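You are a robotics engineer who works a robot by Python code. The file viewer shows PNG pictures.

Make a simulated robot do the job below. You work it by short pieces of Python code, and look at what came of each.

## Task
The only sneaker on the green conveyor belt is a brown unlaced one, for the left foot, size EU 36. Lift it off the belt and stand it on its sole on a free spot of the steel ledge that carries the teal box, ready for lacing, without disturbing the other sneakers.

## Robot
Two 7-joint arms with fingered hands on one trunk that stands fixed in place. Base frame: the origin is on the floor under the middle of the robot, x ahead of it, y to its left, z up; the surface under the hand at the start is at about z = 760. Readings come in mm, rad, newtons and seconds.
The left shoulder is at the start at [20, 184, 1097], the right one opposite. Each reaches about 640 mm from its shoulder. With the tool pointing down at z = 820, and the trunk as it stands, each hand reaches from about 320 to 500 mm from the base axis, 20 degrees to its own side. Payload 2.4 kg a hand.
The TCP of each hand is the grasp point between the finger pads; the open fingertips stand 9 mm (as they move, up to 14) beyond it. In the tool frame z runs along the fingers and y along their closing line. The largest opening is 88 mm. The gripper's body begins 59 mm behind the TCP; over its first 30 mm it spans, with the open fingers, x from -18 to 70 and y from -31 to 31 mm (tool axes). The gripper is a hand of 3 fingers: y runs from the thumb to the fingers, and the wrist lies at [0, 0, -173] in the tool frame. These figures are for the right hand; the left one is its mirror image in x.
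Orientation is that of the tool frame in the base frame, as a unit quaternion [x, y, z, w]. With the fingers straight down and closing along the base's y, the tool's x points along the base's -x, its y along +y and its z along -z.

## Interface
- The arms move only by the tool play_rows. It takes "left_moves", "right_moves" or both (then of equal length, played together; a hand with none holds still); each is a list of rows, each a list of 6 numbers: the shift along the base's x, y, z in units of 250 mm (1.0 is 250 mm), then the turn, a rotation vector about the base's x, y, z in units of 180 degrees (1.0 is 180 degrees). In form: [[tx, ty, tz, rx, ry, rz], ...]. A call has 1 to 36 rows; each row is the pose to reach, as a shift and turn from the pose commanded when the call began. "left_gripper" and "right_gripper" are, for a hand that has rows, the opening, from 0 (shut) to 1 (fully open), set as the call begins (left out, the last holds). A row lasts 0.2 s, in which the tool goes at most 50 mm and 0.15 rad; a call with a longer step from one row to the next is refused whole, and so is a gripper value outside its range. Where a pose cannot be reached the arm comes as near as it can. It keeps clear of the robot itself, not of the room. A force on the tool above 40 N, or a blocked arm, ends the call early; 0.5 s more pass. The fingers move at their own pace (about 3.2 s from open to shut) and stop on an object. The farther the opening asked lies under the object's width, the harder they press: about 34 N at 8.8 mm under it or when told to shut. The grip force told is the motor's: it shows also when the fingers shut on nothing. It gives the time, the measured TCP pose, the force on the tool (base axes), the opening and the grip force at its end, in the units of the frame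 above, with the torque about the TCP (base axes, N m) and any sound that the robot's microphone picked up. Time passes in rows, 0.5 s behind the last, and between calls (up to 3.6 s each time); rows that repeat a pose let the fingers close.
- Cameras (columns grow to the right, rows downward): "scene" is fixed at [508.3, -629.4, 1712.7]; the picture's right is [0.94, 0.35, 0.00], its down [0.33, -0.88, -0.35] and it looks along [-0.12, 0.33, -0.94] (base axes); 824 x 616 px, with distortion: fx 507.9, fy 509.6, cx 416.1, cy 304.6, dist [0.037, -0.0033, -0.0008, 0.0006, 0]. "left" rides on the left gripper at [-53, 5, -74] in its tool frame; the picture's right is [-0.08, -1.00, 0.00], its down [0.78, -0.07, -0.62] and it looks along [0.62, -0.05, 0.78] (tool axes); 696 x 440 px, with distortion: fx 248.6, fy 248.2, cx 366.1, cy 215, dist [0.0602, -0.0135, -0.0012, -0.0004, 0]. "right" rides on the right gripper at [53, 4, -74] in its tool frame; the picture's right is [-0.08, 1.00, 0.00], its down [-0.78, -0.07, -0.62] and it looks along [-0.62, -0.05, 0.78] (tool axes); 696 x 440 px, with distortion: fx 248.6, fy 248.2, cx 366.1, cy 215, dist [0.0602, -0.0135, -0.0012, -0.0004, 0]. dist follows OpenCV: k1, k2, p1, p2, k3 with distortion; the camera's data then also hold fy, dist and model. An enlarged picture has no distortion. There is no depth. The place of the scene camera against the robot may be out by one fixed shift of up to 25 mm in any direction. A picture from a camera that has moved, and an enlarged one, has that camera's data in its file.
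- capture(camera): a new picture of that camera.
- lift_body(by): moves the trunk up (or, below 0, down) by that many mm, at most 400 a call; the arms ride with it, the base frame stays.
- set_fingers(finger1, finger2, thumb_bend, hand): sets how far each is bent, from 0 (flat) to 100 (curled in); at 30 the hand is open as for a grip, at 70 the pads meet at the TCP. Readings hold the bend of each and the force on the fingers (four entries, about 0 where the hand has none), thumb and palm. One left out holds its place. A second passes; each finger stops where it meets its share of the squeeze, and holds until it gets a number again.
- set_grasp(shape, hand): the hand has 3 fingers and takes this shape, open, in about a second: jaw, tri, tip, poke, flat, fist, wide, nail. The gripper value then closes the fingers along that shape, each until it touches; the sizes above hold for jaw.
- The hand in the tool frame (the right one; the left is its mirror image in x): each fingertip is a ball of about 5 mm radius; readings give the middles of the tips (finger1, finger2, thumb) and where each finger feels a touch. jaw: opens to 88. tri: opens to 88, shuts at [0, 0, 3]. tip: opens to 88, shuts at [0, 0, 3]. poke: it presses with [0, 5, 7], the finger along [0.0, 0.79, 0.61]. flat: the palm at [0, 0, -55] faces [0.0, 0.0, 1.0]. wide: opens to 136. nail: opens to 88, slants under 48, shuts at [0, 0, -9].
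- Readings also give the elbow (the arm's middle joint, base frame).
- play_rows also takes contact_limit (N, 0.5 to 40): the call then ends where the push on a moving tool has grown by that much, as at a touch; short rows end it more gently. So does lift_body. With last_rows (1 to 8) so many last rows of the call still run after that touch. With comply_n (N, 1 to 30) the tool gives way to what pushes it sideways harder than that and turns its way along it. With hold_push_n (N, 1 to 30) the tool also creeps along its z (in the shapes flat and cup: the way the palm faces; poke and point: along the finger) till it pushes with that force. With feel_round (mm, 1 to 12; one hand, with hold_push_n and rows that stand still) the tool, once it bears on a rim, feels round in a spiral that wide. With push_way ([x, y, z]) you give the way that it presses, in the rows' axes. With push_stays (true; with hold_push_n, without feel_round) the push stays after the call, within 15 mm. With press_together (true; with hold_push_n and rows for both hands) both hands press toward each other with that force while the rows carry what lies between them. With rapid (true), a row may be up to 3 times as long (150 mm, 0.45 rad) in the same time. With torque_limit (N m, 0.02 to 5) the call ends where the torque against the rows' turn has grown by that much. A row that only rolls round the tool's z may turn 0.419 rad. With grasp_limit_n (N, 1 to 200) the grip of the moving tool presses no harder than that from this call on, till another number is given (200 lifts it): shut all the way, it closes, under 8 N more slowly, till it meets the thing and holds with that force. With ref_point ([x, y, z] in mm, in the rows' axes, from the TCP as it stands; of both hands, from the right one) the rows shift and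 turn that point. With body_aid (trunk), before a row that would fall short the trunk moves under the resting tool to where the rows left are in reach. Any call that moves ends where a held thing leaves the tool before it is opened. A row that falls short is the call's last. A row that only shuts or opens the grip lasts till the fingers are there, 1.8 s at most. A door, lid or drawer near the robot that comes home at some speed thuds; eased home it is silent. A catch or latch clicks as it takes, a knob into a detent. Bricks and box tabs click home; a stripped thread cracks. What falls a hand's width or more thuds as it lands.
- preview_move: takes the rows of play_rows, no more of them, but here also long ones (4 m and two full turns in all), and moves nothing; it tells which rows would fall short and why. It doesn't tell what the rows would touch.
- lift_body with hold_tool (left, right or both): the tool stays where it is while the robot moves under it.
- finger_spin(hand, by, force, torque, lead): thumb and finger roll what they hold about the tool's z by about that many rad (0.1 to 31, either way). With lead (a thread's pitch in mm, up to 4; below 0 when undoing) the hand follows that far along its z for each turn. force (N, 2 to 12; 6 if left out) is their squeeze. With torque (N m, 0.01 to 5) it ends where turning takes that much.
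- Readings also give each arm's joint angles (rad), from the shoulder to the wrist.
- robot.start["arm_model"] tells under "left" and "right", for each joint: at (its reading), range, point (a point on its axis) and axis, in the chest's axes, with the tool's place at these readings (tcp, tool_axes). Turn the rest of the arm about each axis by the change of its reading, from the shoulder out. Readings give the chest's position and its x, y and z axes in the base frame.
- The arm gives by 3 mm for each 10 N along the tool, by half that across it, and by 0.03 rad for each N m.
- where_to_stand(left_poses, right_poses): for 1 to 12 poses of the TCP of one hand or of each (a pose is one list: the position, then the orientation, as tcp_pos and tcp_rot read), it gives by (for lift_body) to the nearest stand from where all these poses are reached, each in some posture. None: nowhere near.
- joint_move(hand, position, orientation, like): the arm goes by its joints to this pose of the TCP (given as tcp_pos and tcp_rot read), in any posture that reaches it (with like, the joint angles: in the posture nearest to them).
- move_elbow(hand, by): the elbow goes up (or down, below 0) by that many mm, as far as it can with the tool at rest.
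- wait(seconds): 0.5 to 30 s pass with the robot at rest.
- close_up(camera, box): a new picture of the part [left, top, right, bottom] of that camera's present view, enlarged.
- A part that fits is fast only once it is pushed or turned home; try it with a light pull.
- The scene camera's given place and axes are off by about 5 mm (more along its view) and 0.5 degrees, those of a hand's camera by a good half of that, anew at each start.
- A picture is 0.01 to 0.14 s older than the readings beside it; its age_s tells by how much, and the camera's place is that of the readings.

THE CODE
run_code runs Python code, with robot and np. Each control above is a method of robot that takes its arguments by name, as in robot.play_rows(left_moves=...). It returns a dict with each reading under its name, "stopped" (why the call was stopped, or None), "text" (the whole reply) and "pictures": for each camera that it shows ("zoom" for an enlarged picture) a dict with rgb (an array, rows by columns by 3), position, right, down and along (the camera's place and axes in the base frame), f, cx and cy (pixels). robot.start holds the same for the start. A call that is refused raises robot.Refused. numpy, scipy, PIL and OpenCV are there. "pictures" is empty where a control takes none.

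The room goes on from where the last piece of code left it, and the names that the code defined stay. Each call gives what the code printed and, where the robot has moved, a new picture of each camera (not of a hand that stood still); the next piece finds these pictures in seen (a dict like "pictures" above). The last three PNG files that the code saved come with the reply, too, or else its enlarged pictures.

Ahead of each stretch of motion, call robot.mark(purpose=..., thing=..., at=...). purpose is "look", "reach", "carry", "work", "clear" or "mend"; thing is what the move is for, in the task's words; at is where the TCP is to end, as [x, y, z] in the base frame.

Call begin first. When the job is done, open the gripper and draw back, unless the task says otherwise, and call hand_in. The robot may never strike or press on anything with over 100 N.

Request:
begin()

```text
The code runs in /workdir/runs/start0.
time: 0.0
left_tcp_pos: [274.4, -32.1, 1014.3]
left_tcp_rot: [-0.001, 1.0, -0.001, 0.0]
left_wrist_force: [-0.5, -0.1, 0.1]
left_moment: [0.02, -0.04, 0.0]
left_grip_width: 87.8
left_finger_force: 0.0
left_shape: jaw
left_bend: [30.0, 30.0, 30.0]
left_finger forces: [0.1, 0.1, 0.1, 0.1, 0.0, 0.1]
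left_fingertips: [[-7.6, 48.5, 3.2], [8.6, 49.4, 3.4], [0.4, -49.9, 3.2]]
left_joint angles: [2.128, 0.101, 1.339, 1.686, 2.114, 1.367, -0.108]
left_elbow: [229.2, 183.4, 1220.9]
right_tcp_pos: [208.9, -249.2, 951.6]
right_tcp_rot: [0.0, 1.0, 0.0, 0.001]
right_wrist_force: [0.2, -0.1, 0.1]
right_moment: [-0.01, 0.01, 0.0]
right_grip_width: 87.9
right_finger_force: 0.1
right_shape: jaw
right_bend: [30.0, 30.0, 30.0]
right_finger forces: [0.0, 0.1, 0.1, 0.0, 0.0, 0.1]
right_fingertips: [[7.7, 48.9, 3.7], [-8.4, 49.0, 4.0], [-0.7, -50.2, 3.1]]
right_joint angles: [2.927, 0.279, -0.241, 2.47, -0.515, -0.443, -1.4]
right_elbow: [94.0, -254.5, 1313.5]
trunk travel left (down, up): [-311.0, 519.0]
chest position: [0.3, -0.3, 1097.7]
chest axes: [[1.0, 0.0002, -0.0002], [-0.0002, 1.0, 0.0001], [0.0002, -0.0001, 1.0]]
at 0 s; pictures: scene, right, left
```

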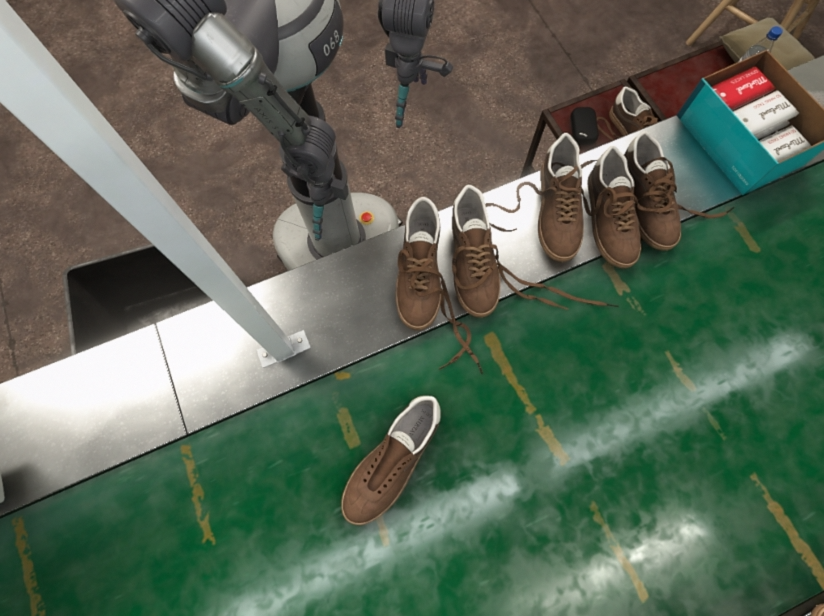

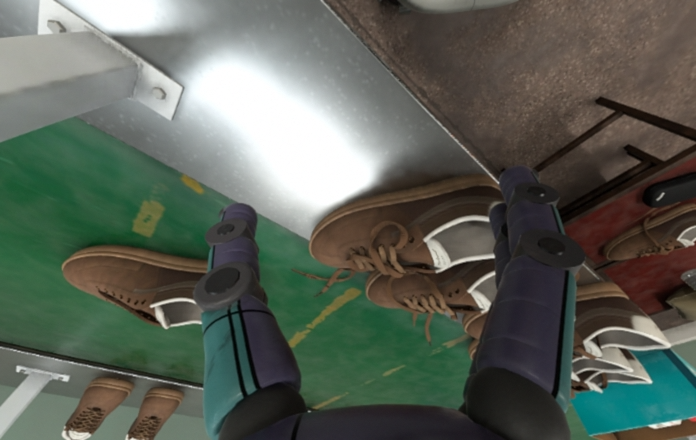

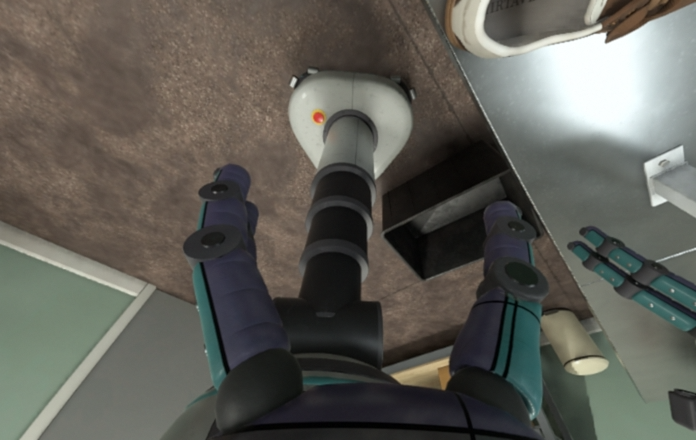

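```python
import cv2, json
from PIL import Image
S = robot.start
print(S.keys())
for k,p in S['pictures'].items():
    print(k, {kk:(vv if kk!='rgb' else vv.shape) for kk,vv in p.items()})
print(S['arm_model'])
z1 = robot.close_up(camera='scene', box=[310,370,480,540])
print(z1['text'])
z2 = robot.close_up(camera='scene', box=[230,170,530,395])
for i,z in enumerate([z1,z2]):
    p=z['pictures']['zoom']
    print({kk:(vv if kk!='rgb' else vv.shape) for kk,vv in p.items()})
```

```text
dict_keys(['stopped', 'text', 'time', 'left_tcp_pos', 'left_tcp_rot', 'left_wrist_force', 'left_moment', 'left_grip_width', 'left_finger_force', 'left_shape', 'left_bend', 'left_finger forces', 'left_fingertips', 'left_joint angles', 'left_elbow', 'right_tcp_pos', 'right_tcp_rot', 'right_wrist_force', 'right_moment', 'right_grip_width', 'right_finger_force', 'right_shape', 'right_bend', 'right_finger forces', 'right_fingertips', 'right_joint angles', 'right_elbow', 'trunk travel left (down, up)', 'chest position', 'chest axes', 'pictures', 'arm_model'])
scene {'position': array([ 508.3, -629.4, 1712.7]), 'right': array([0.9371, 0.349 , 0.    ]), 'down': array([ 0.327 , -0.8779, -0.35  ]), 'along': array([-0.1221,  0.3279, -0.9368]), 'f': 507.9, 'cx': 416.1, 'cy': 304.6, 'fy': 509.6, 'dist': array([ 0.037 , -0.0033, -0.0008,  0.0006,  0.    ]), 'model': 'radial', 'age_s': 0.027, 'rgb': (616, 824, 3)}
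right {'position': array([ 155.5, -244.2, 1024.4]), 'right': array([ 8.420e-02,  9.965e-01, -8.000e-04]), 'down': array([ 0.7802, -0.0654,  0.6221]), 'along': array([ 0.6199, -0.053 , -0.7829]), 'f': 248.6, 'cx': 366.1, 'cy': 215.0, 'fy': 248.2, 'dist': array([ 0.0602, -0.0135, -0.0012, -0.0004,  0.    ]), 'model': 'radial', 'age_s': 0.04, 'rgb': (440, 696, 3)}
left {'position': array([ 328.5,  -29.3, 1087.7]), 'right': array([ 8.500e-02, -9.964e-01, -6.000e-04]), 'down': array([-0.781 , -0.0671,  0.6209]), 'along': array([-0.6186, -0.0523, -0.784 ]), 'f': 248.6, 'cx': 366.1, 'cy': 215.0, 'fy': 248.2, 'dist': array([ 0.0602, -0.0135, -0.0012, -0.0004,  0.    ]), 'model': 'radial', 'age_s': 0.033, 'rgb': (440, 696, 3)}
{'left': {'at': [2.12791, 0.1014, 1.33849, 1.68546, 2.11324, 1.36694, -0.10856], 'range': [[-1.15192, 2.96706], [-0.40143, 2.56563], [-2.56563, 2.56563], [0.03491, 2.51327], [-2.86234, 2.86234], [-2.00713, 2.00713], [-3.00197, 3.00197]], 'point': [[19.8, 123.3, 0.2], [19.8, 184.4, 0.2], [80.3, 191.7, 38.0], [227.1, 183.3, 122.3], [257.3, 114.2, 121.3], [273.4, -31.9, 90.9], [273.5, -31.9, 35.9]], 'axis': [[0.0, -1.0, 0.0001], [-0.5289, 0.0001, 0.8487], [-0.8443, -0.1013, -0.5262], [0.4949, 0.2289, -0.8382], [-0.1074, 0.9734, 0.2024], [0.994, 0.1095, 0.001], [-0.001, 0.0, 1.0]], 'slides': [False, False, False, False, False, False, False], 'tcp': [273.6, -31.9, -82.2], 'tool_axes': [[-1.0, -0.0011, -0.001], [-0.0011, 1.0, 0.0], [0.001, 0.0, -1.0]]}, 'right': {'at': [2.92727, 0.27925, -0.24138, 2.46982, -0.51522, -0.44244, -1.39923], 'range': [[-1.15192, 2.96706], [-0.40143, 2.56563], [-2.56563, 2.56563], [0.03491, 2.51327], [-2.86234, 2.86234], [-2.00713, 2.00713], [-3.00197, 3.00197]], 'point': [[19.8, -123.1, 0.2], [19.8, -184.2, 0.2], [34.4, -204.0, 67.7],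 [93.1, -256.2, 217.8], [145.4, -260.2, 163.8], [208.8, -249.3, 28.1], [208.8, -249.3, -26.9]], 'axis': [[0.0, -1.0, 0.0001], [0.9772, 0.0, -0.2125], [0.2043, -0.2755, 0.9393], [0.2904, 0.9334, 0.2107], [0.422, 0.0727, -0.9037], [0.1705, -0.9854, 0.0004], [0.0001, -0.0004, -1.0]], 'slides': [False, False, False, False, False, False, False], 'tcp': [208.8, -249.4, -145.0], 'tool_axes': [[-1.0, 0.0002, -0.0001], [0.0002, 1.0, -0.0004], [0.0001, -0.0004, -1.0]]}}
3.65 times; it has an f, cx and cy of its own
{'position': array([ 508.3, -629.4, 1712.7]), 'right': array([0.9371, 0.349 , 0.    ]), 'down': array([ 0.327 , -0.8779, -0.35  ]), 'along': array([-0.1221,  0.3279, -0.9368]), 'f': 1854.1, 'cx': 488.9, 'cy': -237.7, 'age_s': 0.027, 'rgb': (613, 824, 3)}
{'position': array([ 508.3, -629.4, 1712.7]), 'right': array([0.9371, 0.349 , 0.    ]), 'down': array([ 0.327 , -0.8779, -0.35  ]), 'along': array([-0.1221,  0.3279, -0.9368]), 'f': 1391.7, 'cx': 510.0, 'cy': 366.4, 'age_s': 0.027, 'rgb': (613, 824, 3)}
at 0 s; pictures: 002_zoom.png, 003_zoom.png
```

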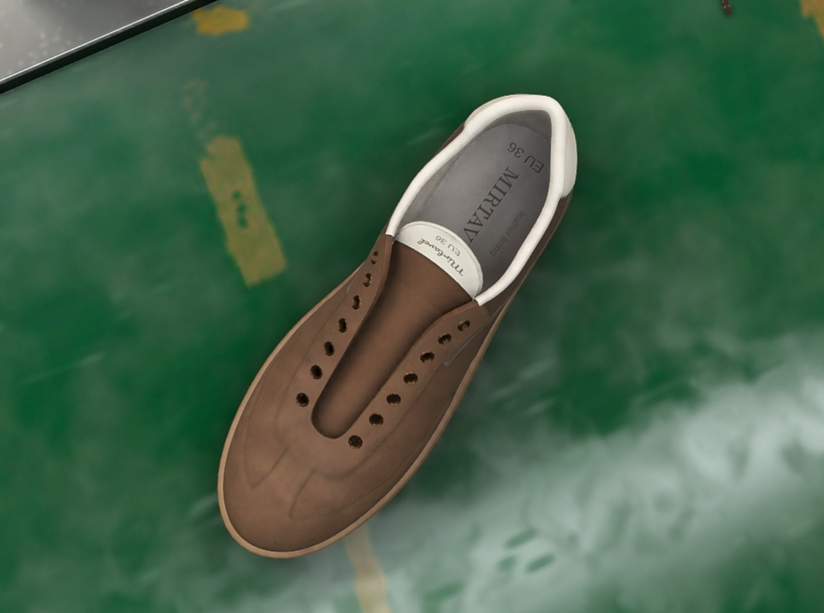

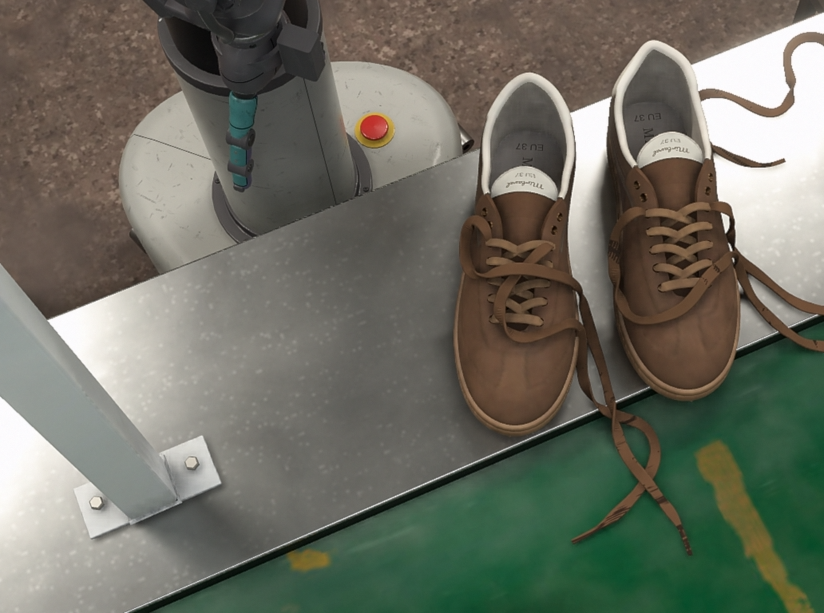

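```python
def ray(p, u, v):
    K=np.array([[p['f'],0,p['cx']],[0,p.get('fy',p['f']),p['cy']],[0,0,1.]])
    d=np.array(p.get('dist',np.zeros(5)),float)
    xy=cv2.undistortPoints(np.array([[[u,v]]],float),K,d)[0,0]
    r=xy[0]*np.array(p['right'])+xy[1]*np.array(p['down'])+np.array(p['along'])
    return np.array(p['position'],float), r/np.linalg.norm(r)
def onz(p,u,v,z):
    o,r=ray(p,u,v); return o+r*(z-o[2])/r[2]
def proj(p,P):
    P=np.atleast_2d(np.array(P,float))-np.array(p['position'])
    R=np.array([p['right'],p['down'],p['along']])
    Q=P@R.T
    K=np.array([[p['f'],0,p['cx']],[0,p.get('fy',p['f']),p['cy']],[0,0,1.]])
    d=np.array(p.get('dist',np.zeros(5)),float)
    return cv2.projectPoints(Q,np.zeros(3),np.zeros(3),K,d)[0][:,0]
def tri(*obs):
    A=np.zeros((3,3));b=np.zeros(3);rs=[]
    for p,u,v in obs:
        o,r=ray(p,u,v);M=np.eye(3)-np.outer(r,r);A+=M;b+=M@o;rs.append((o,r))
    X=np.linalg.solve(A,b)
    return X.round(1),[round(float(np.linalg.norm(np.cross(X-o,r))),1) for o,r in rs]
np.set_printoptions(suppress=True,precision=3)
sc=S['pictures']['scene'];rc=S['pictures']['right'];lc=S['pictures']['left']
Z1=z1['pictures']['zoom'];Z2=z2['pictures']['zoom']
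r1=robot.close_up(camera='right',box=[40,160,300,370])['pictures']['zoom']
r2=robot.close_up(camera='right',box=[0,0,300,220])['pictures']['zoom']
r3=robot.close_up(camera='right',box=[270,130,530,360])['pictures']['zoom']
for n,uv in dict(toe=(260,553),heel=(540,97),collarL=(390,232),collarR=(480,302)).items():
    print(n,[onz(Z1,*uv,z).round() for z in (760,800,830)])
for n,uv in dict(a=(50,318),b=(478,150),c=(130,610),d=(822,316),bolt1=(97,503),bolt2=(192,463),toe=(510,432)).items():
    print(n,onz(Z2,*uv,760).round())
```

```text
toe [array([ 422., -708.,  760.]), array([ 426., -705.,  800.]), array([ 428., -702.,  830.])]
heel [array([ 473., -459.,  760.]), array([ 474., -466.,  800.]), array([ 475., -471.,  830.])]
collarL [array([ 425., -549.,  760.]), array([ 429., -552.,  800.]), array([ 431., -555.,  830.])]
collarR [array([ 479., -565.,  760.]), array([ 481., -567.,  800.]), array([ 482., -569.,  830.])]
a [  52. -379.  760.]
b [ 298. -137.  760.]
c [ 202. -554.  760.]
d [ 587. -178.  760.]
bolt1 [ 147. -494.  760.]
bolt2 [ 198. -444.  760.]
toe [ 402. -343.  760.]
at 0 s; pictures: 004_zoom.png, 005_zoom.png, 006_zoom.png
```

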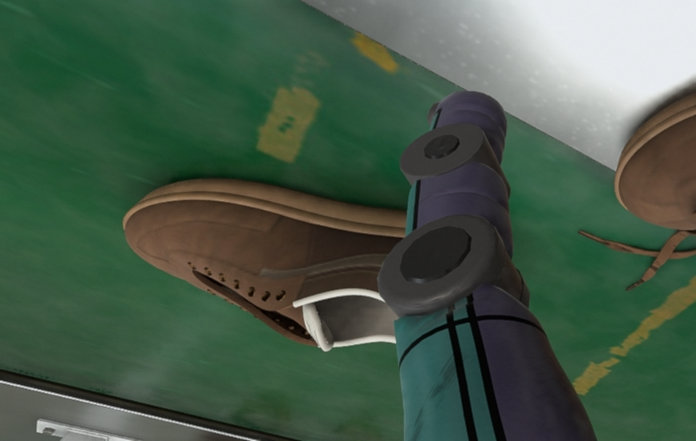

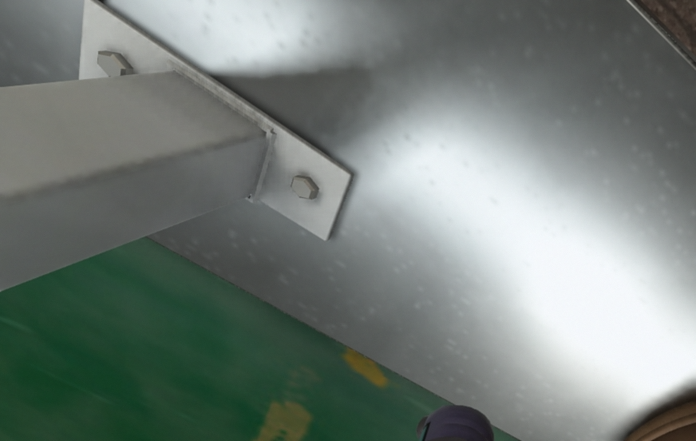

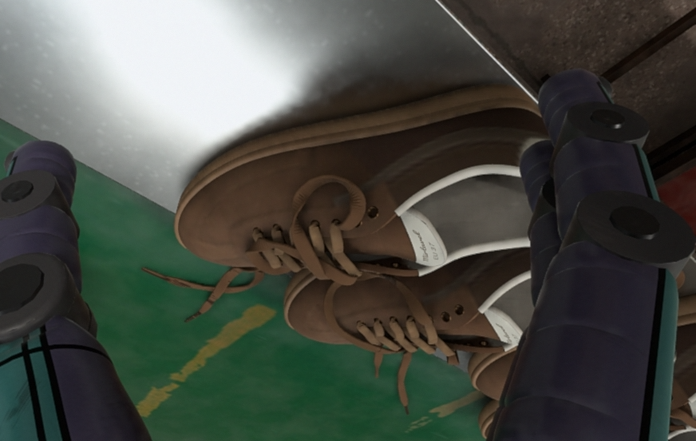

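```python
pairs=dict(bolt2=((Z2,192,463),(r2,304,186)),bolt1=((Z2,97,503),(r2,113,62)),pc1=((Z2,203,436),(r2,352,174)),pc2=((Z2,221,484),(r2,329,239)),
 spot=((Z2,309,560),(r2,366,368)),lace1=((Z2,573,541),(r3,142,269)),lace2=((Z2,689,553),(r3,186,319)),
 y1=((Z1,248,286),(r1,257,148)),y2=((Z1,285,270),(r1,292,163)),
 colL=((Z1,390,233),(r1,294,304)),colR=((Z1,479,302),(r1,322,347)),toe=((Z1,255,552),(r1,124,222)),
 eyeL0=((Z1,303,400),(r1,193,266)),
 s1colL=((Z2,486,193),(r3,397,211)),s1colR=((Z2,562,197),(r3,420,273)))
for n,o in pairs.items():
    print(n,tri(*o), 'scene@760',onz(*o[0],760).round(), 'right@760',onz(*o[1],760).round())
l1=robot.close_up(camera='left',box=[436,0,696,230])['pictures']['zoom']
z3=robot.close_up(camera='scene',box=[370,385,460,470])['pictures']['zoom']
```

```text
bolt2 (array([ 199.5, -443.9,  762.9]), [1.1, 1.1]) scene@760 [ 198. -444.  760.] right@760 [ 201. -445.  760.]
bolt1 (array([ 148.3, -494.3,  763. ]), [0.0, 0.0]) scene@760 [ 147. -494.  760.] right@760 [ 148. -497.  760.]
pc1 (array([ 197. , -421.8,  758.4]), [1.3, 1.3]) scene@760 [ 196. -423.  760.] right@760 [ 198. -420.  760.]
pc2 (array([ 224.6, -449.6,  758.6]), [1.9, 1.9]) scene@760 [ 223. -451.  760.] right@760 [ 226. -447.  760.]
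spot (array([ 303.5, -476.3,  751.1]), [2.5, 2.5]) scene@760 [ 303. -479.  760.] right@760 [ 300. -467.  760.]
lace1 (array([ 472.4, -398.1,  754.5]), [3.6, 3.6]) scene@760 [ 471. -403.  760.] right@760 [ 469. -392.  760.]
lace2 (array([ 551.3, -376.9,  752.6]), [3.8, 3.8]) scene@760 [ 549. -382.  760.] right@760 [ 543. -371.  760.]
y1 (array([ 369.7, -595.9,  751.8]), [2.4, 2.4]) scene@760 [ 369. -598.  760.] right@760 [ 365. -584.  760.]
y2 (array([ 384.8, -581.6,  751.5]), [3.4, 3.4]) scene@760 [ 383. -584.  760.] right@760 [ 380. -569.  760.]
colL (array([ 433.8, -553.6,  833.7]), [2.6, 2.6]) scene@760 [ 426. -549.  760.] right@760 [ 544. -671.  760.]
colR (array([ 484.4, -566.6,  834.2]), [4.4, 4.4]) scene@760 [ 479. -565.  760.] right@760 [ 617. -688.  760.]
toe (array([ 418.2, -709.1,  771.6]), [3.0, 3.0]) scene@760 [ 420. -708.  760.] right@760 [ 428. -733.  760.]
eyeL0 (array([ 422. , -635.4,  808.3]), [2.9, 2.9]) scene@760 [ 415. -638.  760.] right@760 [ 484. -720.  760.]
s1colL (array([ 334.2, -204.6,  842. ]), [4.0, 4.0]) scene@760 [ 317. -169.  760.] right@760 [ 418. -181.  760.]
s1colR (array([ 385. , -188.8,  842.6]), [4.4, 4.4]) scene@760 [ 373. -152.  760.] right@760 [ 494. -157.  760.]
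at 0 s; pictures: 007_zoom.png, 008_zoom.png
```

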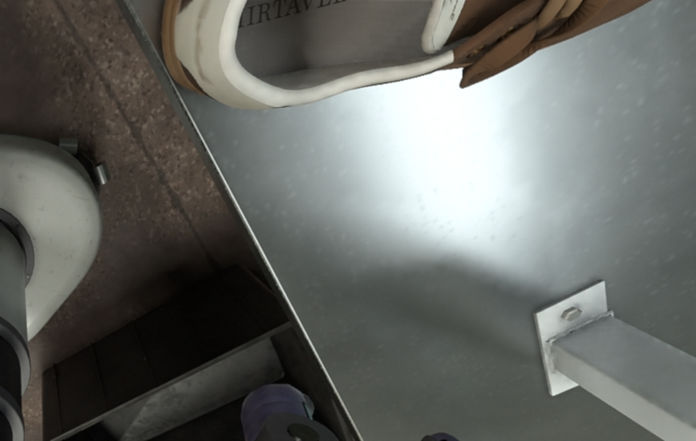

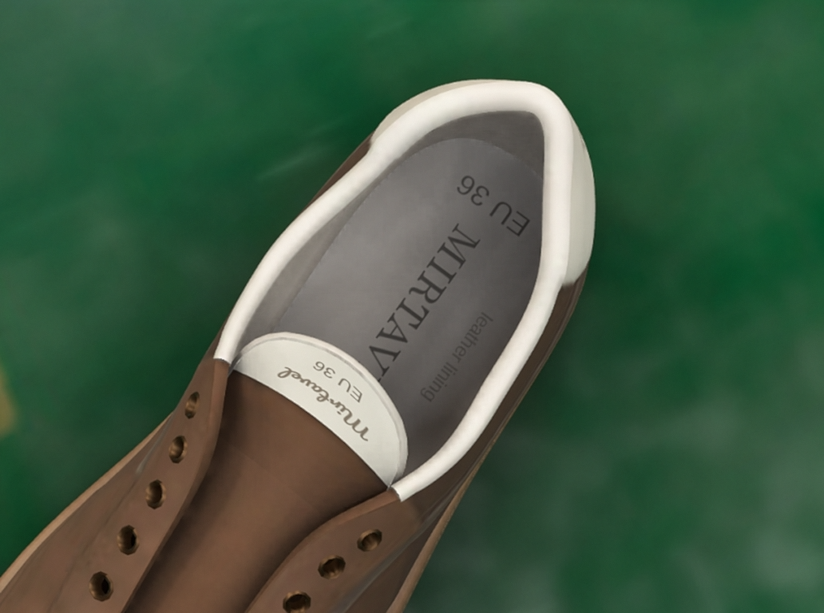

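```python
from scipy.spatial.transform import Rotation as Rot
def topview(p,z,x0,x1,y0,y1,s=1.5):
    xs=np.arange(x0,x1,1/s);ys=np.arange(y1,y0,-1/s)
    X,Y=np.meshgrid(xs,ys);P=np.stack([X.ravel(),Y.ravel(),np.full(X.size,z)],1)
    Q=(P-np.array(p['position']))@np.array([p['right'],p['down'],p['along']]).T
    a=Q[:,0]/Q[:,2];b=Q[:,1]/Q[:,2];d=np.array(p.get('dist',np.zeros(5)));r2_=a*a+b*b
    k=1+d[0]*r2_+d[1]*r2_**2
    u=(a*k+2*d[2]*a*b+d[3]*(r2_+2*a*a))*p['f']+p['cx'];v=(b*k+d[2]*(r2_+2*b*b)+2*d[3]*a*b)*p.get('fy',p['f'])+p['cy']
    im=cv2.remap(np.ascontiguousarray(p['rgb']),u.reshape(X.shape).astype('f4'),v.reshape(X.shape).astype('f4'),cv2.INTER_CUBIC)
    for x in range(int(np.ceil(x0/50)*50),x1,50):
        cv2.line(im,(int((x-x0)*s),0),(int((x-x0)*s),im.shape[0]),(255,255,0),1);cv2.putText(im,str(x),(int((x-x0)*s)+2,12),0,0.4,(255,0,0),1)
    for y in range(int(np.ceil(y0/50)*50),y1,50):
        cv2.line(im,(0,int((y1-y)*s)),(im.shape[1],int((y1-y)*s)),(255,255,0),1);cv2.putText(im,str(y),(2,int((y1-y)*s)-2),0,0.4,(255,0,0),1)
    return im
Z4=robot.close_up(camera='scene',box=[150,170,600,540])['pictures']['zoom']
Image.fromarray(topview(Z4,765,50,600,-750,-80,1.4)).save('top.png')
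AM=S['arm_model']['right']
def fk(q,chest=np.array([0,0,1097.7])):
    R=np.eye(3);t=np.zeros(3);pts=[]
    for i in range(7):
        p=np.array(AM['point'][i]);a=np.array(AM['axis'][i]);a=a/np.linalg.norm(a)
        pts.append(R@p+t+chest)
        Ri=Rot.from_rotvec(a*(q[i]-AM['at'][i])).as_matrix()
        t=R@(p-Ri@p)+t;R=R@Ri
    return R@np.array(AM['tcp'])+t+chest,R@np.array(AM['tool_axes']).T,np.array(pts)
q0=np.array(AM['at'])
for e in [0.035,0.1,0.2,0.3,0.4,0.5,0.6,0.7,0.8,1.0,2.3,2.513]:
    q=q0.copy();q[3]=e;_,_,pts=fk(q);print(e,np.linalg.norm(pts[5]-pts[1]).round(1))
l2=robot.close_up(camera='left',box=[546,200,696,350])['pictures']['zoom']
Image.fromarray(l2['rgb']).save('l2.png')
z5=robot.close_up(camera='scene',box=[200,0,480,260])['pictures']['zoom']
Image.fromarray(z5['rgb']).save('z5.png')
```

```text
0.035 460.8
0.1 462.0
0.2 462.9
0.3 462.6
0.4 461.2
0.5 458.7
0.6 454.9
0.7 450.1
0.8 444.1
1.0 428.9
2.3 236.3
2.513 192.8
at 0 s; pictures: top.png, l2.png, z5.png
```

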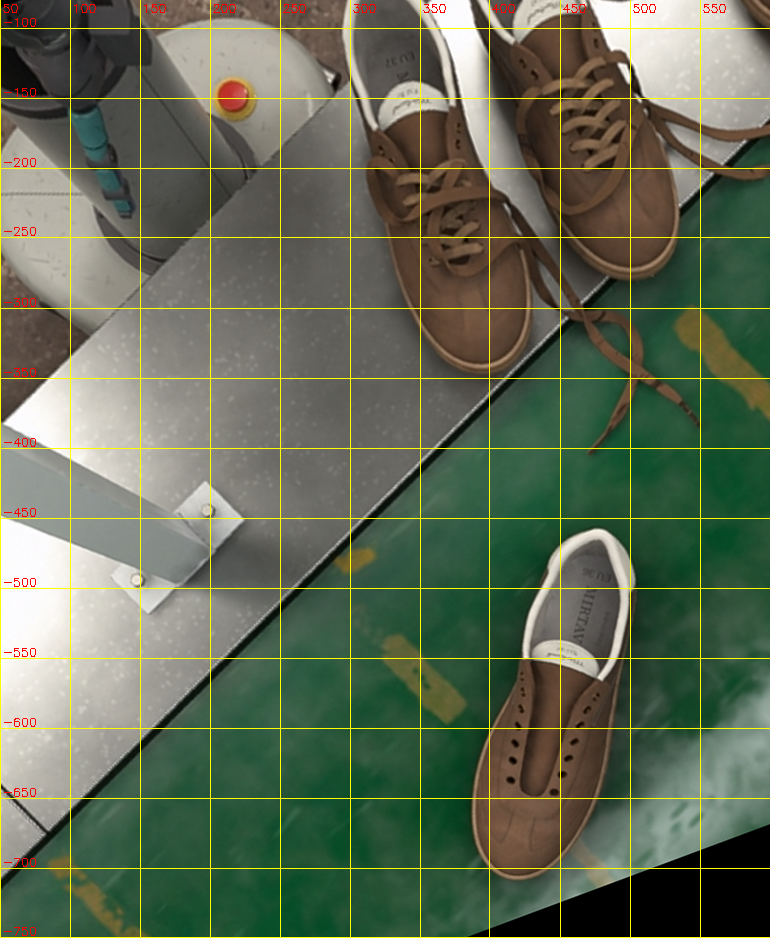

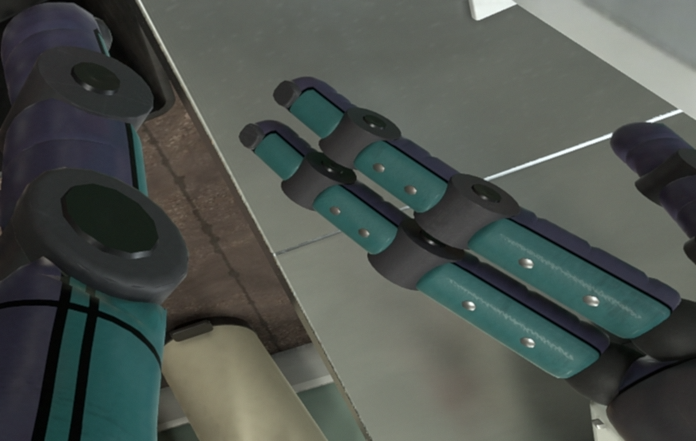

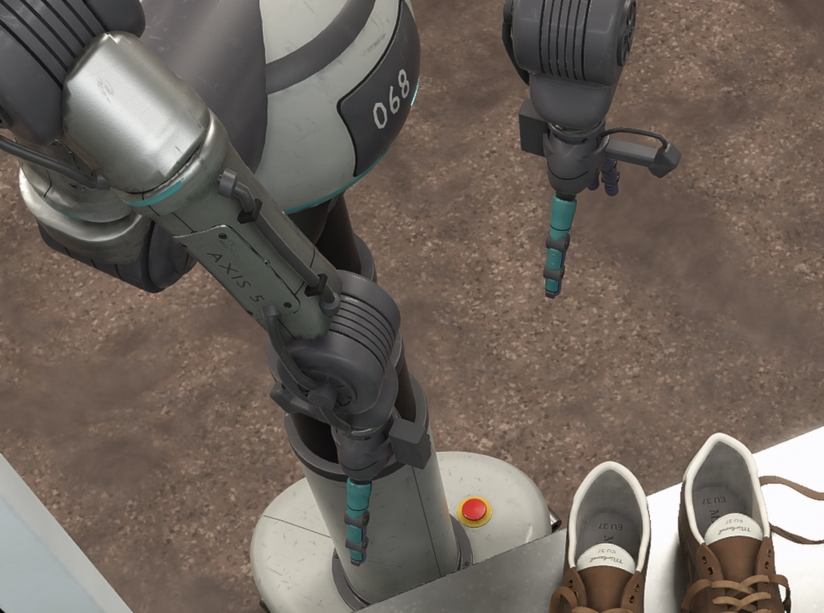

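```python
Rt=Rot.from_quat(S['right_tcp_rot']).as_matrix();Pt=np.array(S['right_tcp_pos'])
def toolplane(p,u,v,x,Rt=Rt,Pt=Pt):
    o,r=ray(p,u,v);o=Rt.T@(o-Pt);r=Rt.T@r;return o+r*(x-o[0])/r[0]
print('thumb dip',toolplane(r1,441,146,6),'pip',toolplane(r1,436,253,7))
print('finger dip',toolplane(r3,603,117,14),'pip',toolplane(r3,631,220,15))
print(proj(r1,Pt+Rt@np.array([0,-50,3])))
r4=robot.close_up(camera='right',box=[110,235,230,335])['pictures']['zoom']
Image.fromarray(r4['rgb']).save('r4.png')
r5=robot.close_up(camera='right',box=[400,160,540,290])['pictures']['zoom']
Image.fromarray(r5['rgb']).save('r5.png')
r6=robot.close_up(camera='right',box=[560,270,696,400])['pictures']['zoom']
Image.fromarray(r6['rgb']).save('r6.png')
```

```text
thumb dip [  6.    -41.93  -15.372] pip [  7.    -32.955 -35.539]
finger dip [ 14.     45.055 -17.515] pip [ 15.     37.51  -37.541]
[[456.526 105.888]]
at 0 s; pictures: r4.png, r5.png, r6.png
```

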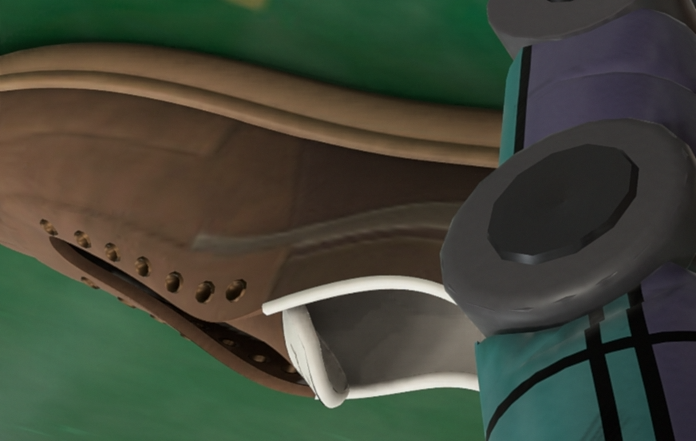

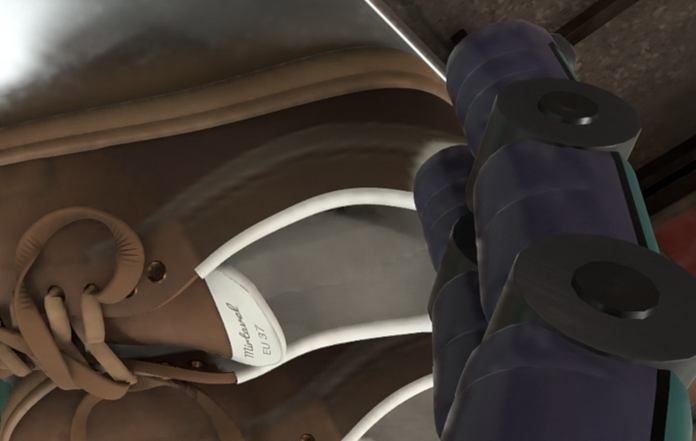

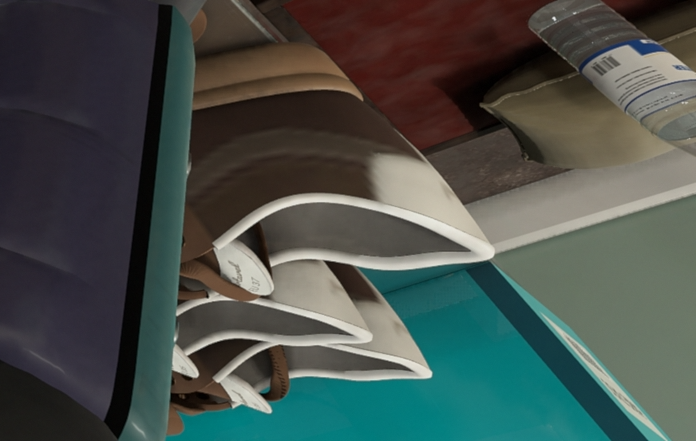

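```python
def curve3d(pa,ca,pb,cb):
    cb=np.array(cb,float);out=[]
    t=np.linspace(0,len(cb)-1,200);cbi=np.stack([np.interp(t,range(len(cb)),cb[:,i]) for i in (0,1)],1)
    for a in ca:
        o1,d1=ray(pa,*a);best=None
        for b in cbi:
            o2,d2=ray(pb,*b);n=np.cross(d1,d2);n/=np.linalg.norm(n);e=abs((o2-o1)@n)
            if best is None or e<best[0]:best=(e,b)
        X,e=tri((pa,*a),(pb,*best[1]));out.append((X,e[0]))
    return out
# estimate the scene offset across the epipolar planes
for n in ['colL','colR','y1','y2','toe','eyeL0']:
    (pa,*a),(pb,*b)=pairs[n];o1,d1=ray(pa,*a);o2,d2=ray(pb,*b);nn=np.cross(d1,d2);nn/=np.linalg.norm(nn);print(n,((o2-o1)@nn*nn).round(1))
def shifted(p,s):
    q=dict(p);q['position']=np.array(p['position'])+np.array(s);return q
off=np.array([4.3,4.0,0])
z3s=shifted(z3,off);Z1s=shifted(Z1,off)
heel=onz(z3s,545,88,838);toe=onz(Z1s,262,555,775)
h=(toe-heel);h[2]=0;L=np.linalg.norm(h);h/=L;l=np.array([-h[1],h[0],0]);print(heel,toe,L,h,l,np.degrees(np.arctan2(h[1],h[0])))
O=np.array([heel[0],heel[1],752.])
def sh(P):d=np.array(P)-O;return np.array([d@h,d@l,d[2]]).round(1)
nearS=[(224,358),(240,318),(265,275),(295,235),(335,198),(370,165),(395,135),(430,108)]
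nearR=[(265,309),(300,298),(340,287),(380,282),(420,286),(445,294)]
print('near rim');[print(X,sh(X),e) for X,e in curve3d(r4,nearR,z3s,nearS)]
farS=[(398,493),(440,462),(475,420),(505,372),(535,318),(553,270),(558,210),(560,150)]
farR=[(350,394),(390,387),(430,381),(475,382)]
print('far rim');[print(X,sh(X),e) for X,e in curve3d(r4,farR,z3s,farS)]
eyS=[(303,400),(317,372),(329,348),(342,325),(357,302),(367,279),(375,257)]
eyR=[(47,227),(81,239),(111,252),(142,266),(173,281),(204,292),(235,290)]
for a,b in zip(eyS,eyR):
    X,e=tri((Z1s,*a),(r4,*b));print('eye',X,sh(X),e)
X,e=tri((z3s,345,352),(r4,333,405));print('tongue top',X,sh(X),e)
print('outline')
for uv in [(218,490),(228,435),(250,385),(285,335),(325,297),(355,272),(462,125),(480,103),(570,125),(577,175),(560,225),(520,290),(490,345),(460,405),(420,470),(370,520),(310,553)]:
    print(uv,sh(onz(Z1s,*uv,775)))
```

```text
colL [ 3.8  3.5 -0. ]
colR [6.2 6.3 0.2]
y1 [ 3.9  2.7 -0.5]
y2 [ 5.4  4.2 -0.5]
toe [-5.1 -3.2  0.7]
eyeL0 [ 4.7  3.5 -0.5]
[ 485.484 -467.61   838.   ] [ 428.902 -703.205  775.   ] 242.29424929109246 [-0.234 -0.972  0.   ] [ 0.972 -0.234  0.   ] -103.5049449552445
near rim
[ 436.5 -551.9  833.4] [ 93.4 -27.9  81.4] 0.3
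[ 436.6 -543.5  829.9] [ 85.2 -29.8  77.9] 0.0
[ 437.5 -533.6  826.1] [ 75.4 -31.2  74.1] 0.1
[ 439.7 -523.7  823.4] [ 65.2 -31.4  71.4] 0.1
[ 443.8 -513.3  822.7] [ 54.2 -29.9  70.7] 0.1
[ 447.4 -506.3  823.6] [ 46.5 -28.   71.6] 0.0
far rim
[ 490.4 -557.8  831.1] [86.5 25.8 79.1] 0.0
[ 494.3 -548.4  827. ] [76.5 27.4 75. ] 0.0
[ 497.2 -537.7  823.7] [65.4 27.8 71.7] 0.0
[ 500.  -523.2  823.2] [50.7 27.1 71.2] 0.1
eye [ 423.6 -633.4  808.4] [175.7 -21.5  56.4] [0.5, 0.5]
eye [ 425.3 -619.9  812.4] [162.1 -23.   60.4] [0.6, 0.6]
eye [ 427.1 -608.1  816.6] [150.2 -24.   64.6] [0.4, 0.4]
eye [ 429.4 -596.6  820.6] [138.5 -24.4  68.6] [0.2, 0.2]
eye [ 432.3 -585.   824.7] [126.6 -24.3  72.7] [0.4, 0.4]
eye [ 433.5 -573.8  828.2] [115.4 -25.7  76.2] [0.1, 0.1]
eye [ 433.3 -563.4  828.3] [105.3 -28.4  76.3] [0.0, 0.0]
tongue top [ 464.9 -540.5  848.3] [75.7 -3.  96.3] [2.2, 2.2]
outline
(218, 490) [231.2 -33.9  23. ]
(228, 435) [209.  -44.6  23. ]
(250, 385) [185.  -49.3  23. ]
(285, 335) [157.1 -49.   23. ]
(325, 297) [131.9 -43.2  23. ]
(355, 272) [114.1 -38.   23. ]
(462, 125) [ 25.7 -34.8  23. ]
(480, 103) [ 11.5 -33.4  23. ]
(570, 125) [-4.7 10.3 23. ]
(577, 175) [14.2 26.7 23. ]
(560, 225) [39.3 33.  23. ]
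(520, 290) [76.1 33.8 23. ]
(490, 345) [105.6  35.9  23. ]
(460, 405) [136.3  39.3  23. ]
(420, 470) [170.8  40.   23. ]
(370, 520) [201.9  33.   23. ]
(310, 553) [229.1  18.   23. ]
at 0 s; pictures: none, as the robot has not moved
```

```python
from scipy.optimize import least_squares
Zv=np.array([0,0,1.])
def graspR(h,roll,pitch):
    l=np.array([-h[1],h[0],0]);f=np.radians(roll);t=np.radians(pitch)
    u=l*np.sin(f)-Zv*np.cos(f);y=-(l*np.cos(f)+Zv*np.sin(f));z=u*np.cos(t)+h*np.sin(t)
    return np.stack([np.cross(y,z),y,z],1)
def W(a,b,c):return O+a*h+b*l+c*Zv
Rg=graspR(h,22,30);Pg=W(68,-32,52);Ppre=W(40,-38,115)
print(Pg,Ppre,Rot.from_matrix(Rg).as_quat(),'wrist',Pg-173*Rg[:,2])
rng=np.array(AM['range'])
def ik(P,R,qs,cz):
    def f(q):
        p,r,_=fk(q,np.array([0,0,cz]));return np.r_[p-P,300*Rot.from_matrix(r@R.T).as_rotvec(),1.0*(q-qs)]
    s=least_squares(f,np.clip(qs,rng[:,0]+1e-3,rng[:,1]-1e-3),bounds=(rng[:,0],rng[:,1]));return s.x,np.linalg.norm(s.fun[:6])
def ease(n):
    t=np.arange(1,n+1)/n;return 0.5-0.5*np.cos(np.pi*t)
def rows_from(P0,R0,poses):
    return [list(np.r_[(P-P0)/250,Rot.from_matrix(R@R0.T).as_rotvec()/np.pi].astype(float)) for P,R in poses]
def line(P0,R0,P1,R1,n):
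    rv=Rot.from_matrix(R1@R0.T).as_rotvec()
    return [(P0+s*(P1-P0),Rot.from_rotvec(s*rv).as_matrix()@R0) for s in ease(n)]
DOWN=120
path=line(Pt,Rt,Ppre+DOWN*Zv,Rg,18)
q=q0.copy()
for P,R in path[1::2]:
    q,e=ik(P,R,q,1097.7);print(P.round(),q.round(2),round(e,1),fk(q)[2][3].round())
rows=rows_from(Pt,Rt,path)
pv=robot.preview_move(right_moves=rows);print(pv)
qg=list(Rot.from_matrix(Rg).as_quat())
print(robot.where_to_stand(right_poses=[list(Pg)+qg,list(Ppre)+qg])['text'])
h2=np.array([np.cos(np.radians(-75)),np.sin(np.radians(-75)),0]);l2_=np.array([-h2[1],h2[0],0])
Rp=graspR(h2,22,30);Pp=np.array([240,-206,759.])+68*h2-32*l2_+52*Zv
print(Pp,robot.where_to_stand(right_poses=[list(Pp)+list(Rot.from_matrix(Rp).as_quat())])['text'])
q,e=ik(Pg,Rg,q,1097.7-DOWN);print('grasp',q.round(2),e)
for P,R in line(Pg+150*Zv,Rg,Pp,Rp,8):
    q,e=ik(P,R,q,1127.7);print(P.round(),q.round(2),round(e,1),fk(q,np.array([0,0,1127.7]))[2][3].round())
```

```text
[ 438.489 -526.257  804.   ] [ 439.194 -497.63   867.   ] [-0.548  0.775 -0.302 -0.085] wrist [ 404.117 -429.042  942.913]
[ 216. -257.  953.] [ 2.91  0.29 -0.24  2.43 -0.54 -0.46 -1.43] 0.0 [  97. -258. 1313.]
[ 236. -278.  956.] [ 2.86  0.31 -0.24  2.31 -0.59 -0.54 -1.52] 0.0 [ 108. -262. 1308.]
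[ 266. -311.  960.] [ 2.78  0.34 -0.23  2.12 -0.67 -0.65 -1.67] 0.0 [ 124. -269. 1298.]
[ 304. -352.  966.] [ 2.67  0.37 -0.22  1.89 -0.76 -0.74 -1.86] 0.0 [ 143. -277. 1282.]
[ 344. -395.  972.] [ 2.54  0.42 -0.19  1.64 -0.84 -0.8  -2.1 ] 0.0 [ 163. -287. 1262.]
[ 382. -436.  978.] [ 2.41  0.47 -0.15  1.38 -0.91 -0.83 -2.35] 0.0 [ 181. -297. 1237.]
[ 412. -469.  983.] [ 2.27  0.52 -0.09  1.13 -0.94 -0.85 -2.59] 0.0 [ 195. -305. 1211.]
[ 432. -490.  986.] [ 2.15  0.55 -0.02  0.92 -0.93 -0.86 -2.79] 0.0 [ 204. -310. 1188.]
[ 439. -498.  987.] [ 2.1   0.56  0.01  0.83 -0.92 -0.87 -2.86] 0.0 [ 208. -311. 1178.]
{'stopped': None, 'text': 'every row is in reach\nright fingertips at the last pose, as now bent (base frame): [[393.0, -496.0, 970.0], [399.0, -483.0, 962.0], [485.0, -510.0, 1004.0]]', 'every row is in reach': '', 'right fingertips at the last pose, as now bent (base frame)': [[393.0, -496.0, 970.0], [399.0, -483.0, 962.0], [485.0, -510.0, 1004.0]], 'pictures': {}}
by: None
[ 226.69  -279.965  811.   ] by: 0.0
grasp [ 1.79  0.62  0.11  0.55 -0.84 -0.81 -2.97] 0.016524124294748692
[ 430. -517.  949.] [ 1.92  0.61  0.01  0.8  -0.91 -0.7  -2.84] 0.0 [ 213. -322. 1170.]
[ 407. -490.  933.] [ 2.08  0.52 -0.22  1.2  -1.02 -0.45 -2.58] 0.0 [ 212. -307. 1205.]
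[ 373. -450.  910.] [ 2.05  0.18 -0.56  1.59 -0.86 -0.01 -2.41] 0.0 [ 237. -240. 1215.]
[ 333. -403.  882.] [ 1.89 -0.14 -0.72  1.92 -0.54  0.39 -2.5 ] 0.0 [ 253. -169. 1186.]
[ 292. -356.  855.] [ 1.75 -0.35 -0.72  2.16 -0.29  0.67 -2.59] 0.0 [ 250. -119. 1150.]
[ 258. -316.  832.] [ 1.7  -0.4  -0.55  2.3  -0.01  0.85 -2.81] 0.0 [ 246. -103. 1134.]
[ 235. -289.  816.] [ 1.65 -0.4  -0.41  2.36  0.17  0.98 -2.97] 0.0 [ 245. -100. 1123.]
[ 227. -280.  811.] [ 1.63 -0.4  -0.37  2.37  0.22  1.02 -3.  ] 1.1 [ 245. -100. 1117.]
at 0 s; pictures: scene
```

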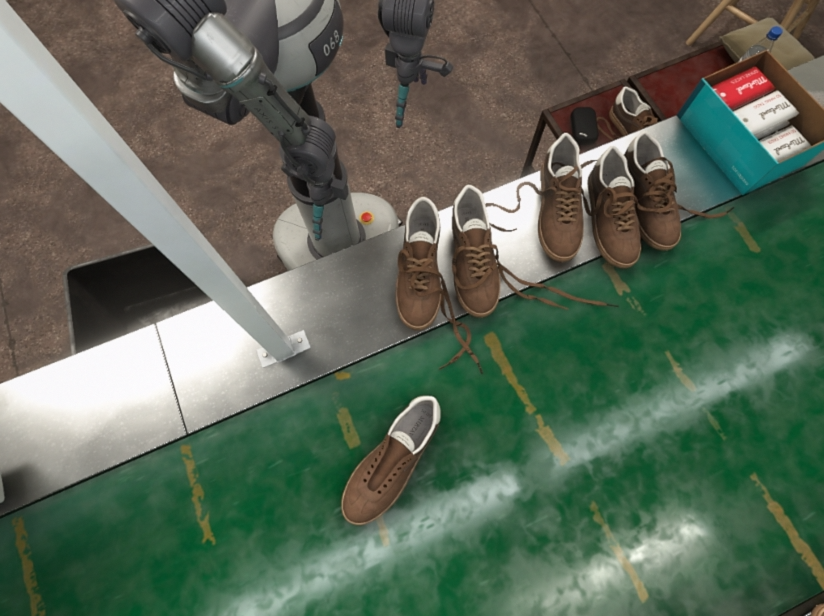

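```python
shp=np.array([19.8,-184.2])
def wts(P,R):
    return robot.where_to_stand(right_poses=[[float(x) for x in list(P)+list(Rot.from_matrix(R).as_quat())]])['text']
for a,ro,pi in [(68,22,30),(68,22,35),(68,22,40),(68,25,30),(68,25,35),(68,28,30),(68,30,35),(68,35,35),(60,22,30),(60,25,35),(40,22,30)]:
    R=graspR(h,ro,pi);P=W(a,-32,52);w=P-173*R[:,2]
    R2=R@np.diag([-1,-1,1])
    print(a,ro,pi,'wd',np.linalg.norm(w[:2]-shp).round(1),'wz',w[2].round(),wts(P,R),'| flipped',wts(P,R2))
for dz in (100,120,150):
    pth=line(Pt,Rt,Ppre+dz*Zv,Rg,18)+line(Ppre+dz*Zv,Rg,Pg+dz*Zv,Rg,6)
    print(dz,robot.preview_move(right_moves=rows_from(Pt,Rt,pth))['text'])
```

```text
68 22 30 wd 455.7 wz 943.0 by: None | flipped by: None
68 22 35 wd 454.6 wz 935.0 by: None | flipped by: None
68 22 40 wd 454.5 wz 927.0 by: None | flipped by: None
68 25 30 wd 448.9 wz 940.0 by: None | flipped by: None
68 25 35 wd 448.1 wz 932.0 by: None | flipped by: None
68 28 30 wd 442.3 wz 936.0 by: None | flipped by: None
68 30 35 wd 437.7 wz 927.0 by: -200.0 | flipped by: -200.0
68 35 35 wd 427.8 wz 920.0 by: -200.0 | flipped by: -200.0
60 22 30 wd 453.1 wz 943.0 by: None | flipped by: None
60 25 35 wd 445.8 wz 932.0 by: None | flipped by: None
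40 22 30 wd 447.4 wz 943.0 by: None | flipped by: None
100 every row is in reach
right fingertips at the last pose, as now bent (base frame): [[392.0, -525.0, 887.0], [398.0, -512.0, 879.0], [484.0, -539.0, 921.0]]
120 every row is in reach
right fingertips at the last pose, as now bent (base frame): [[392.0, -525.0, 907.0], [398.0, -512.0, 899.0], [484.0, -539.0, 941.0]]
150 every row is in reach
right fingertips at the last pose, as now bent (base frame): [[392.0, -525.0, 937.0], [398.0, -512.0, 929.0], [484.0, -539.0, 971.0]]
at 0 s; pictures: scene
```

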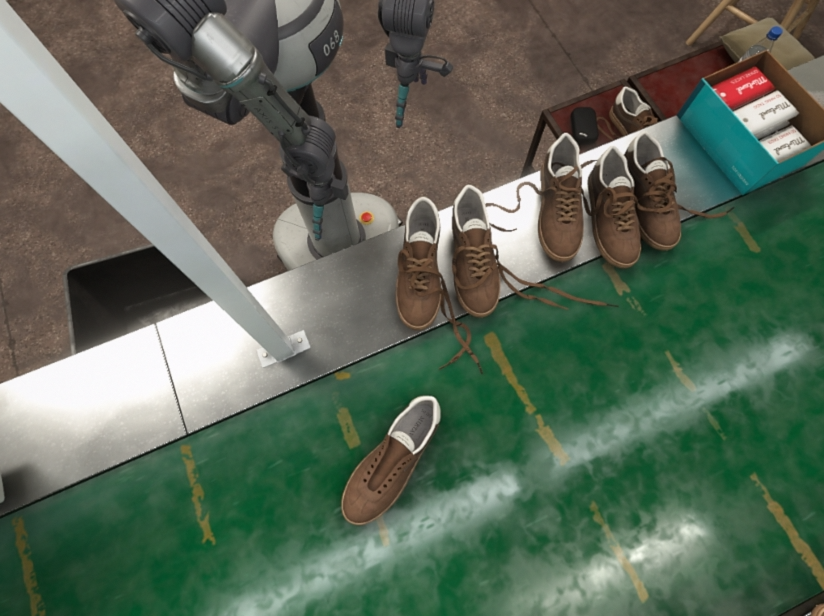

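```python
Rg=graspR(h,24,30);Rp=graspR(h2,24,30)
post=np.array([177,-467.]);es=np.array([0.713,0.701]);en=np.array([0.701,-0.713])
def dpost(p):
    d=np.abs(np.array([(p[:2]-post)@es,(p[:2]-post)@en]))-21
    return np.linalg.norm(np.maximum(d,0))
def worst(P,R,cz,angs):
    s=np.r_[shp,cz];w=P-173*R[:,2];D=np.linalg.norm(w-s);a=(w-s)/D
    c=(240.6**2+D*D-222.3**2)/(2*D);r=np.sqrt(max(240.6**2-c*c,0))
    out=np.cross(a,Zv);out/=np.linalg.norm(out);up=np.cross(out,a);res=[]
    for g in np.radians(angs):
        e=s+c*a+r*(up*np.cos(g)+out*np.sin(g))
        res.append(round(min(dpost(e+(w-e)*t) for t in np.linspace(0,1,12))))
    return res
path=line(Pt,Rt,Ppre+DOWN*Zv,Rg,18)
for P,R in path[1::2]:print(P.round(),worst(P,R,1097.7,[15,30,45,60,90]),round(dpost(P)))
print()
for P,R in line(Pg+150*Zv,Rg,Pp,Rp,8):print(P.round(),worst(P,R,1127.7,[15,30,45,60,90]))
pth=line(Pt,Rt,Ppre+120*Zv,Rg,16)+line(Ppre+120*Zv,Rg,Pg+120*Zv,Rg,4)+line(Pg+120*Zv,Rg,Pp-30*Zv,Rp,14)
print(robot.preview_move(right_moves=rows_from(Pt,Rt,pth))['text'])
```

```text
[ 216. -257.  953.] [179, 152, 128, 111, 90] 185
[ 236. -278.  956.] [170, 143, 119, 102, 84] 169
[ 266. -311.  960.] [159, 132, 107, 89, 71] 154
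[ 304. -352.  966.] [149, 121, 95, 77, 60] 150
[ 344. -395.  972.] [140, 112, 88, 70, 53] 155
[ 382. -436.  978.] [133, 108, 85, 68, 53] 178
[ 412. -469.  983.] [128, 107, 87, 73, 60] 206
[ 432. -490.  986.] [127, 109, 93, 81, 70] 227
[ 439. -498.  987.] [126, 110, 96, 85, 75] 234

[ 430. -517.  949.] [113, 98, 85, 75, 67]
[ 407. -490.  933.] [109, 86, 67, 55, 47]
[ 373. -450.  910.] [110, 81, 61, 50, 47]
[ 333. -403.  882.] [113, 79, 63, 60, 68]
[ 292. -356.  855.] [119, 79, 61, 69, 98]
[ 258. -316.  832.] [133, 87, 59, 66, 117]
[ 235. -289.  816.] [153, 103, 66, 64, 120]
[ 227. -280.  811.] [162, 112, 72, 63, 119]
every row is in reach
right fingertips at the last pose, as now bent (base frame): [[186.0, -301.0, 762.0], [185.0, -286.0, 755.0], [272.0, -270.0, 799.0]]
at 0 s; pictures: scene
```

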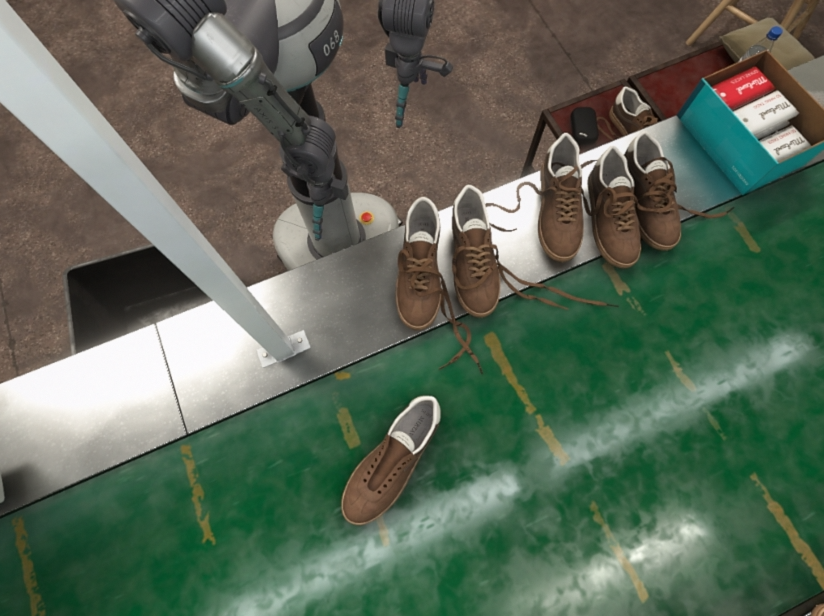

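```python
def show(r):
    for k in ['stopped','time','right_tcp_pos','right_tcp_rot','right_wrist_force','right_moment','right_grip_width','right_finger_force','right_bend','right_finger forces','right_fingertips','right_joint angles','right_elbow','chest position','left_tcp_pos']:
        print(k,r.get(k))
    for k in r:
        if k not in S and k!='pictures':print('*',k,r[k])
robot.mark(purpose='reach',thing='brown unlaced sneaker on the green conveyor belt',at=[float(x) for x in Pg.round()])
ra=robot.play_rows(right_moves=rows_from(Pt,Rt,path),right_gripper=0.56)
Pc,Rc=path[-1]
show(ra)
```

```text
stopped None
time 4.0
right_tcp_pos [439.2, -497.0, 987.5]
right_tcp_rot [-0.541, 0.776, -0.316, -0.073]
right_wrist_force [0.2, -1.3, 0.8]
right_moment [0.0, -0.03, -0.01]
right_grip_width 49.6
right_finger_force 0.0
right_bend [48.0, 48.0, 48.0]
right_finger forces [0.0, 0.0, 0.1, 0.0, 0.0, 0.0]
right_fingertips [[8.3, 29.3, 3.8], [-8.3, 30.3, 4.5], [-0.6, -30.2, 3.3]]
right_joint angles [2.147, 0.571, -0.003, 0.909, -0.988, -0.813, -2.78]
right_elbow [203.7, -315.2, 1185.4]
chest position [0.4, -0.3, 1097.7]
left_tcp_pos [274.7, -32.2, 1014.0]
* right joints allow a turn about the tool's z of [6.283, -0.175]
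at 4 s; pictures: scene, right
```

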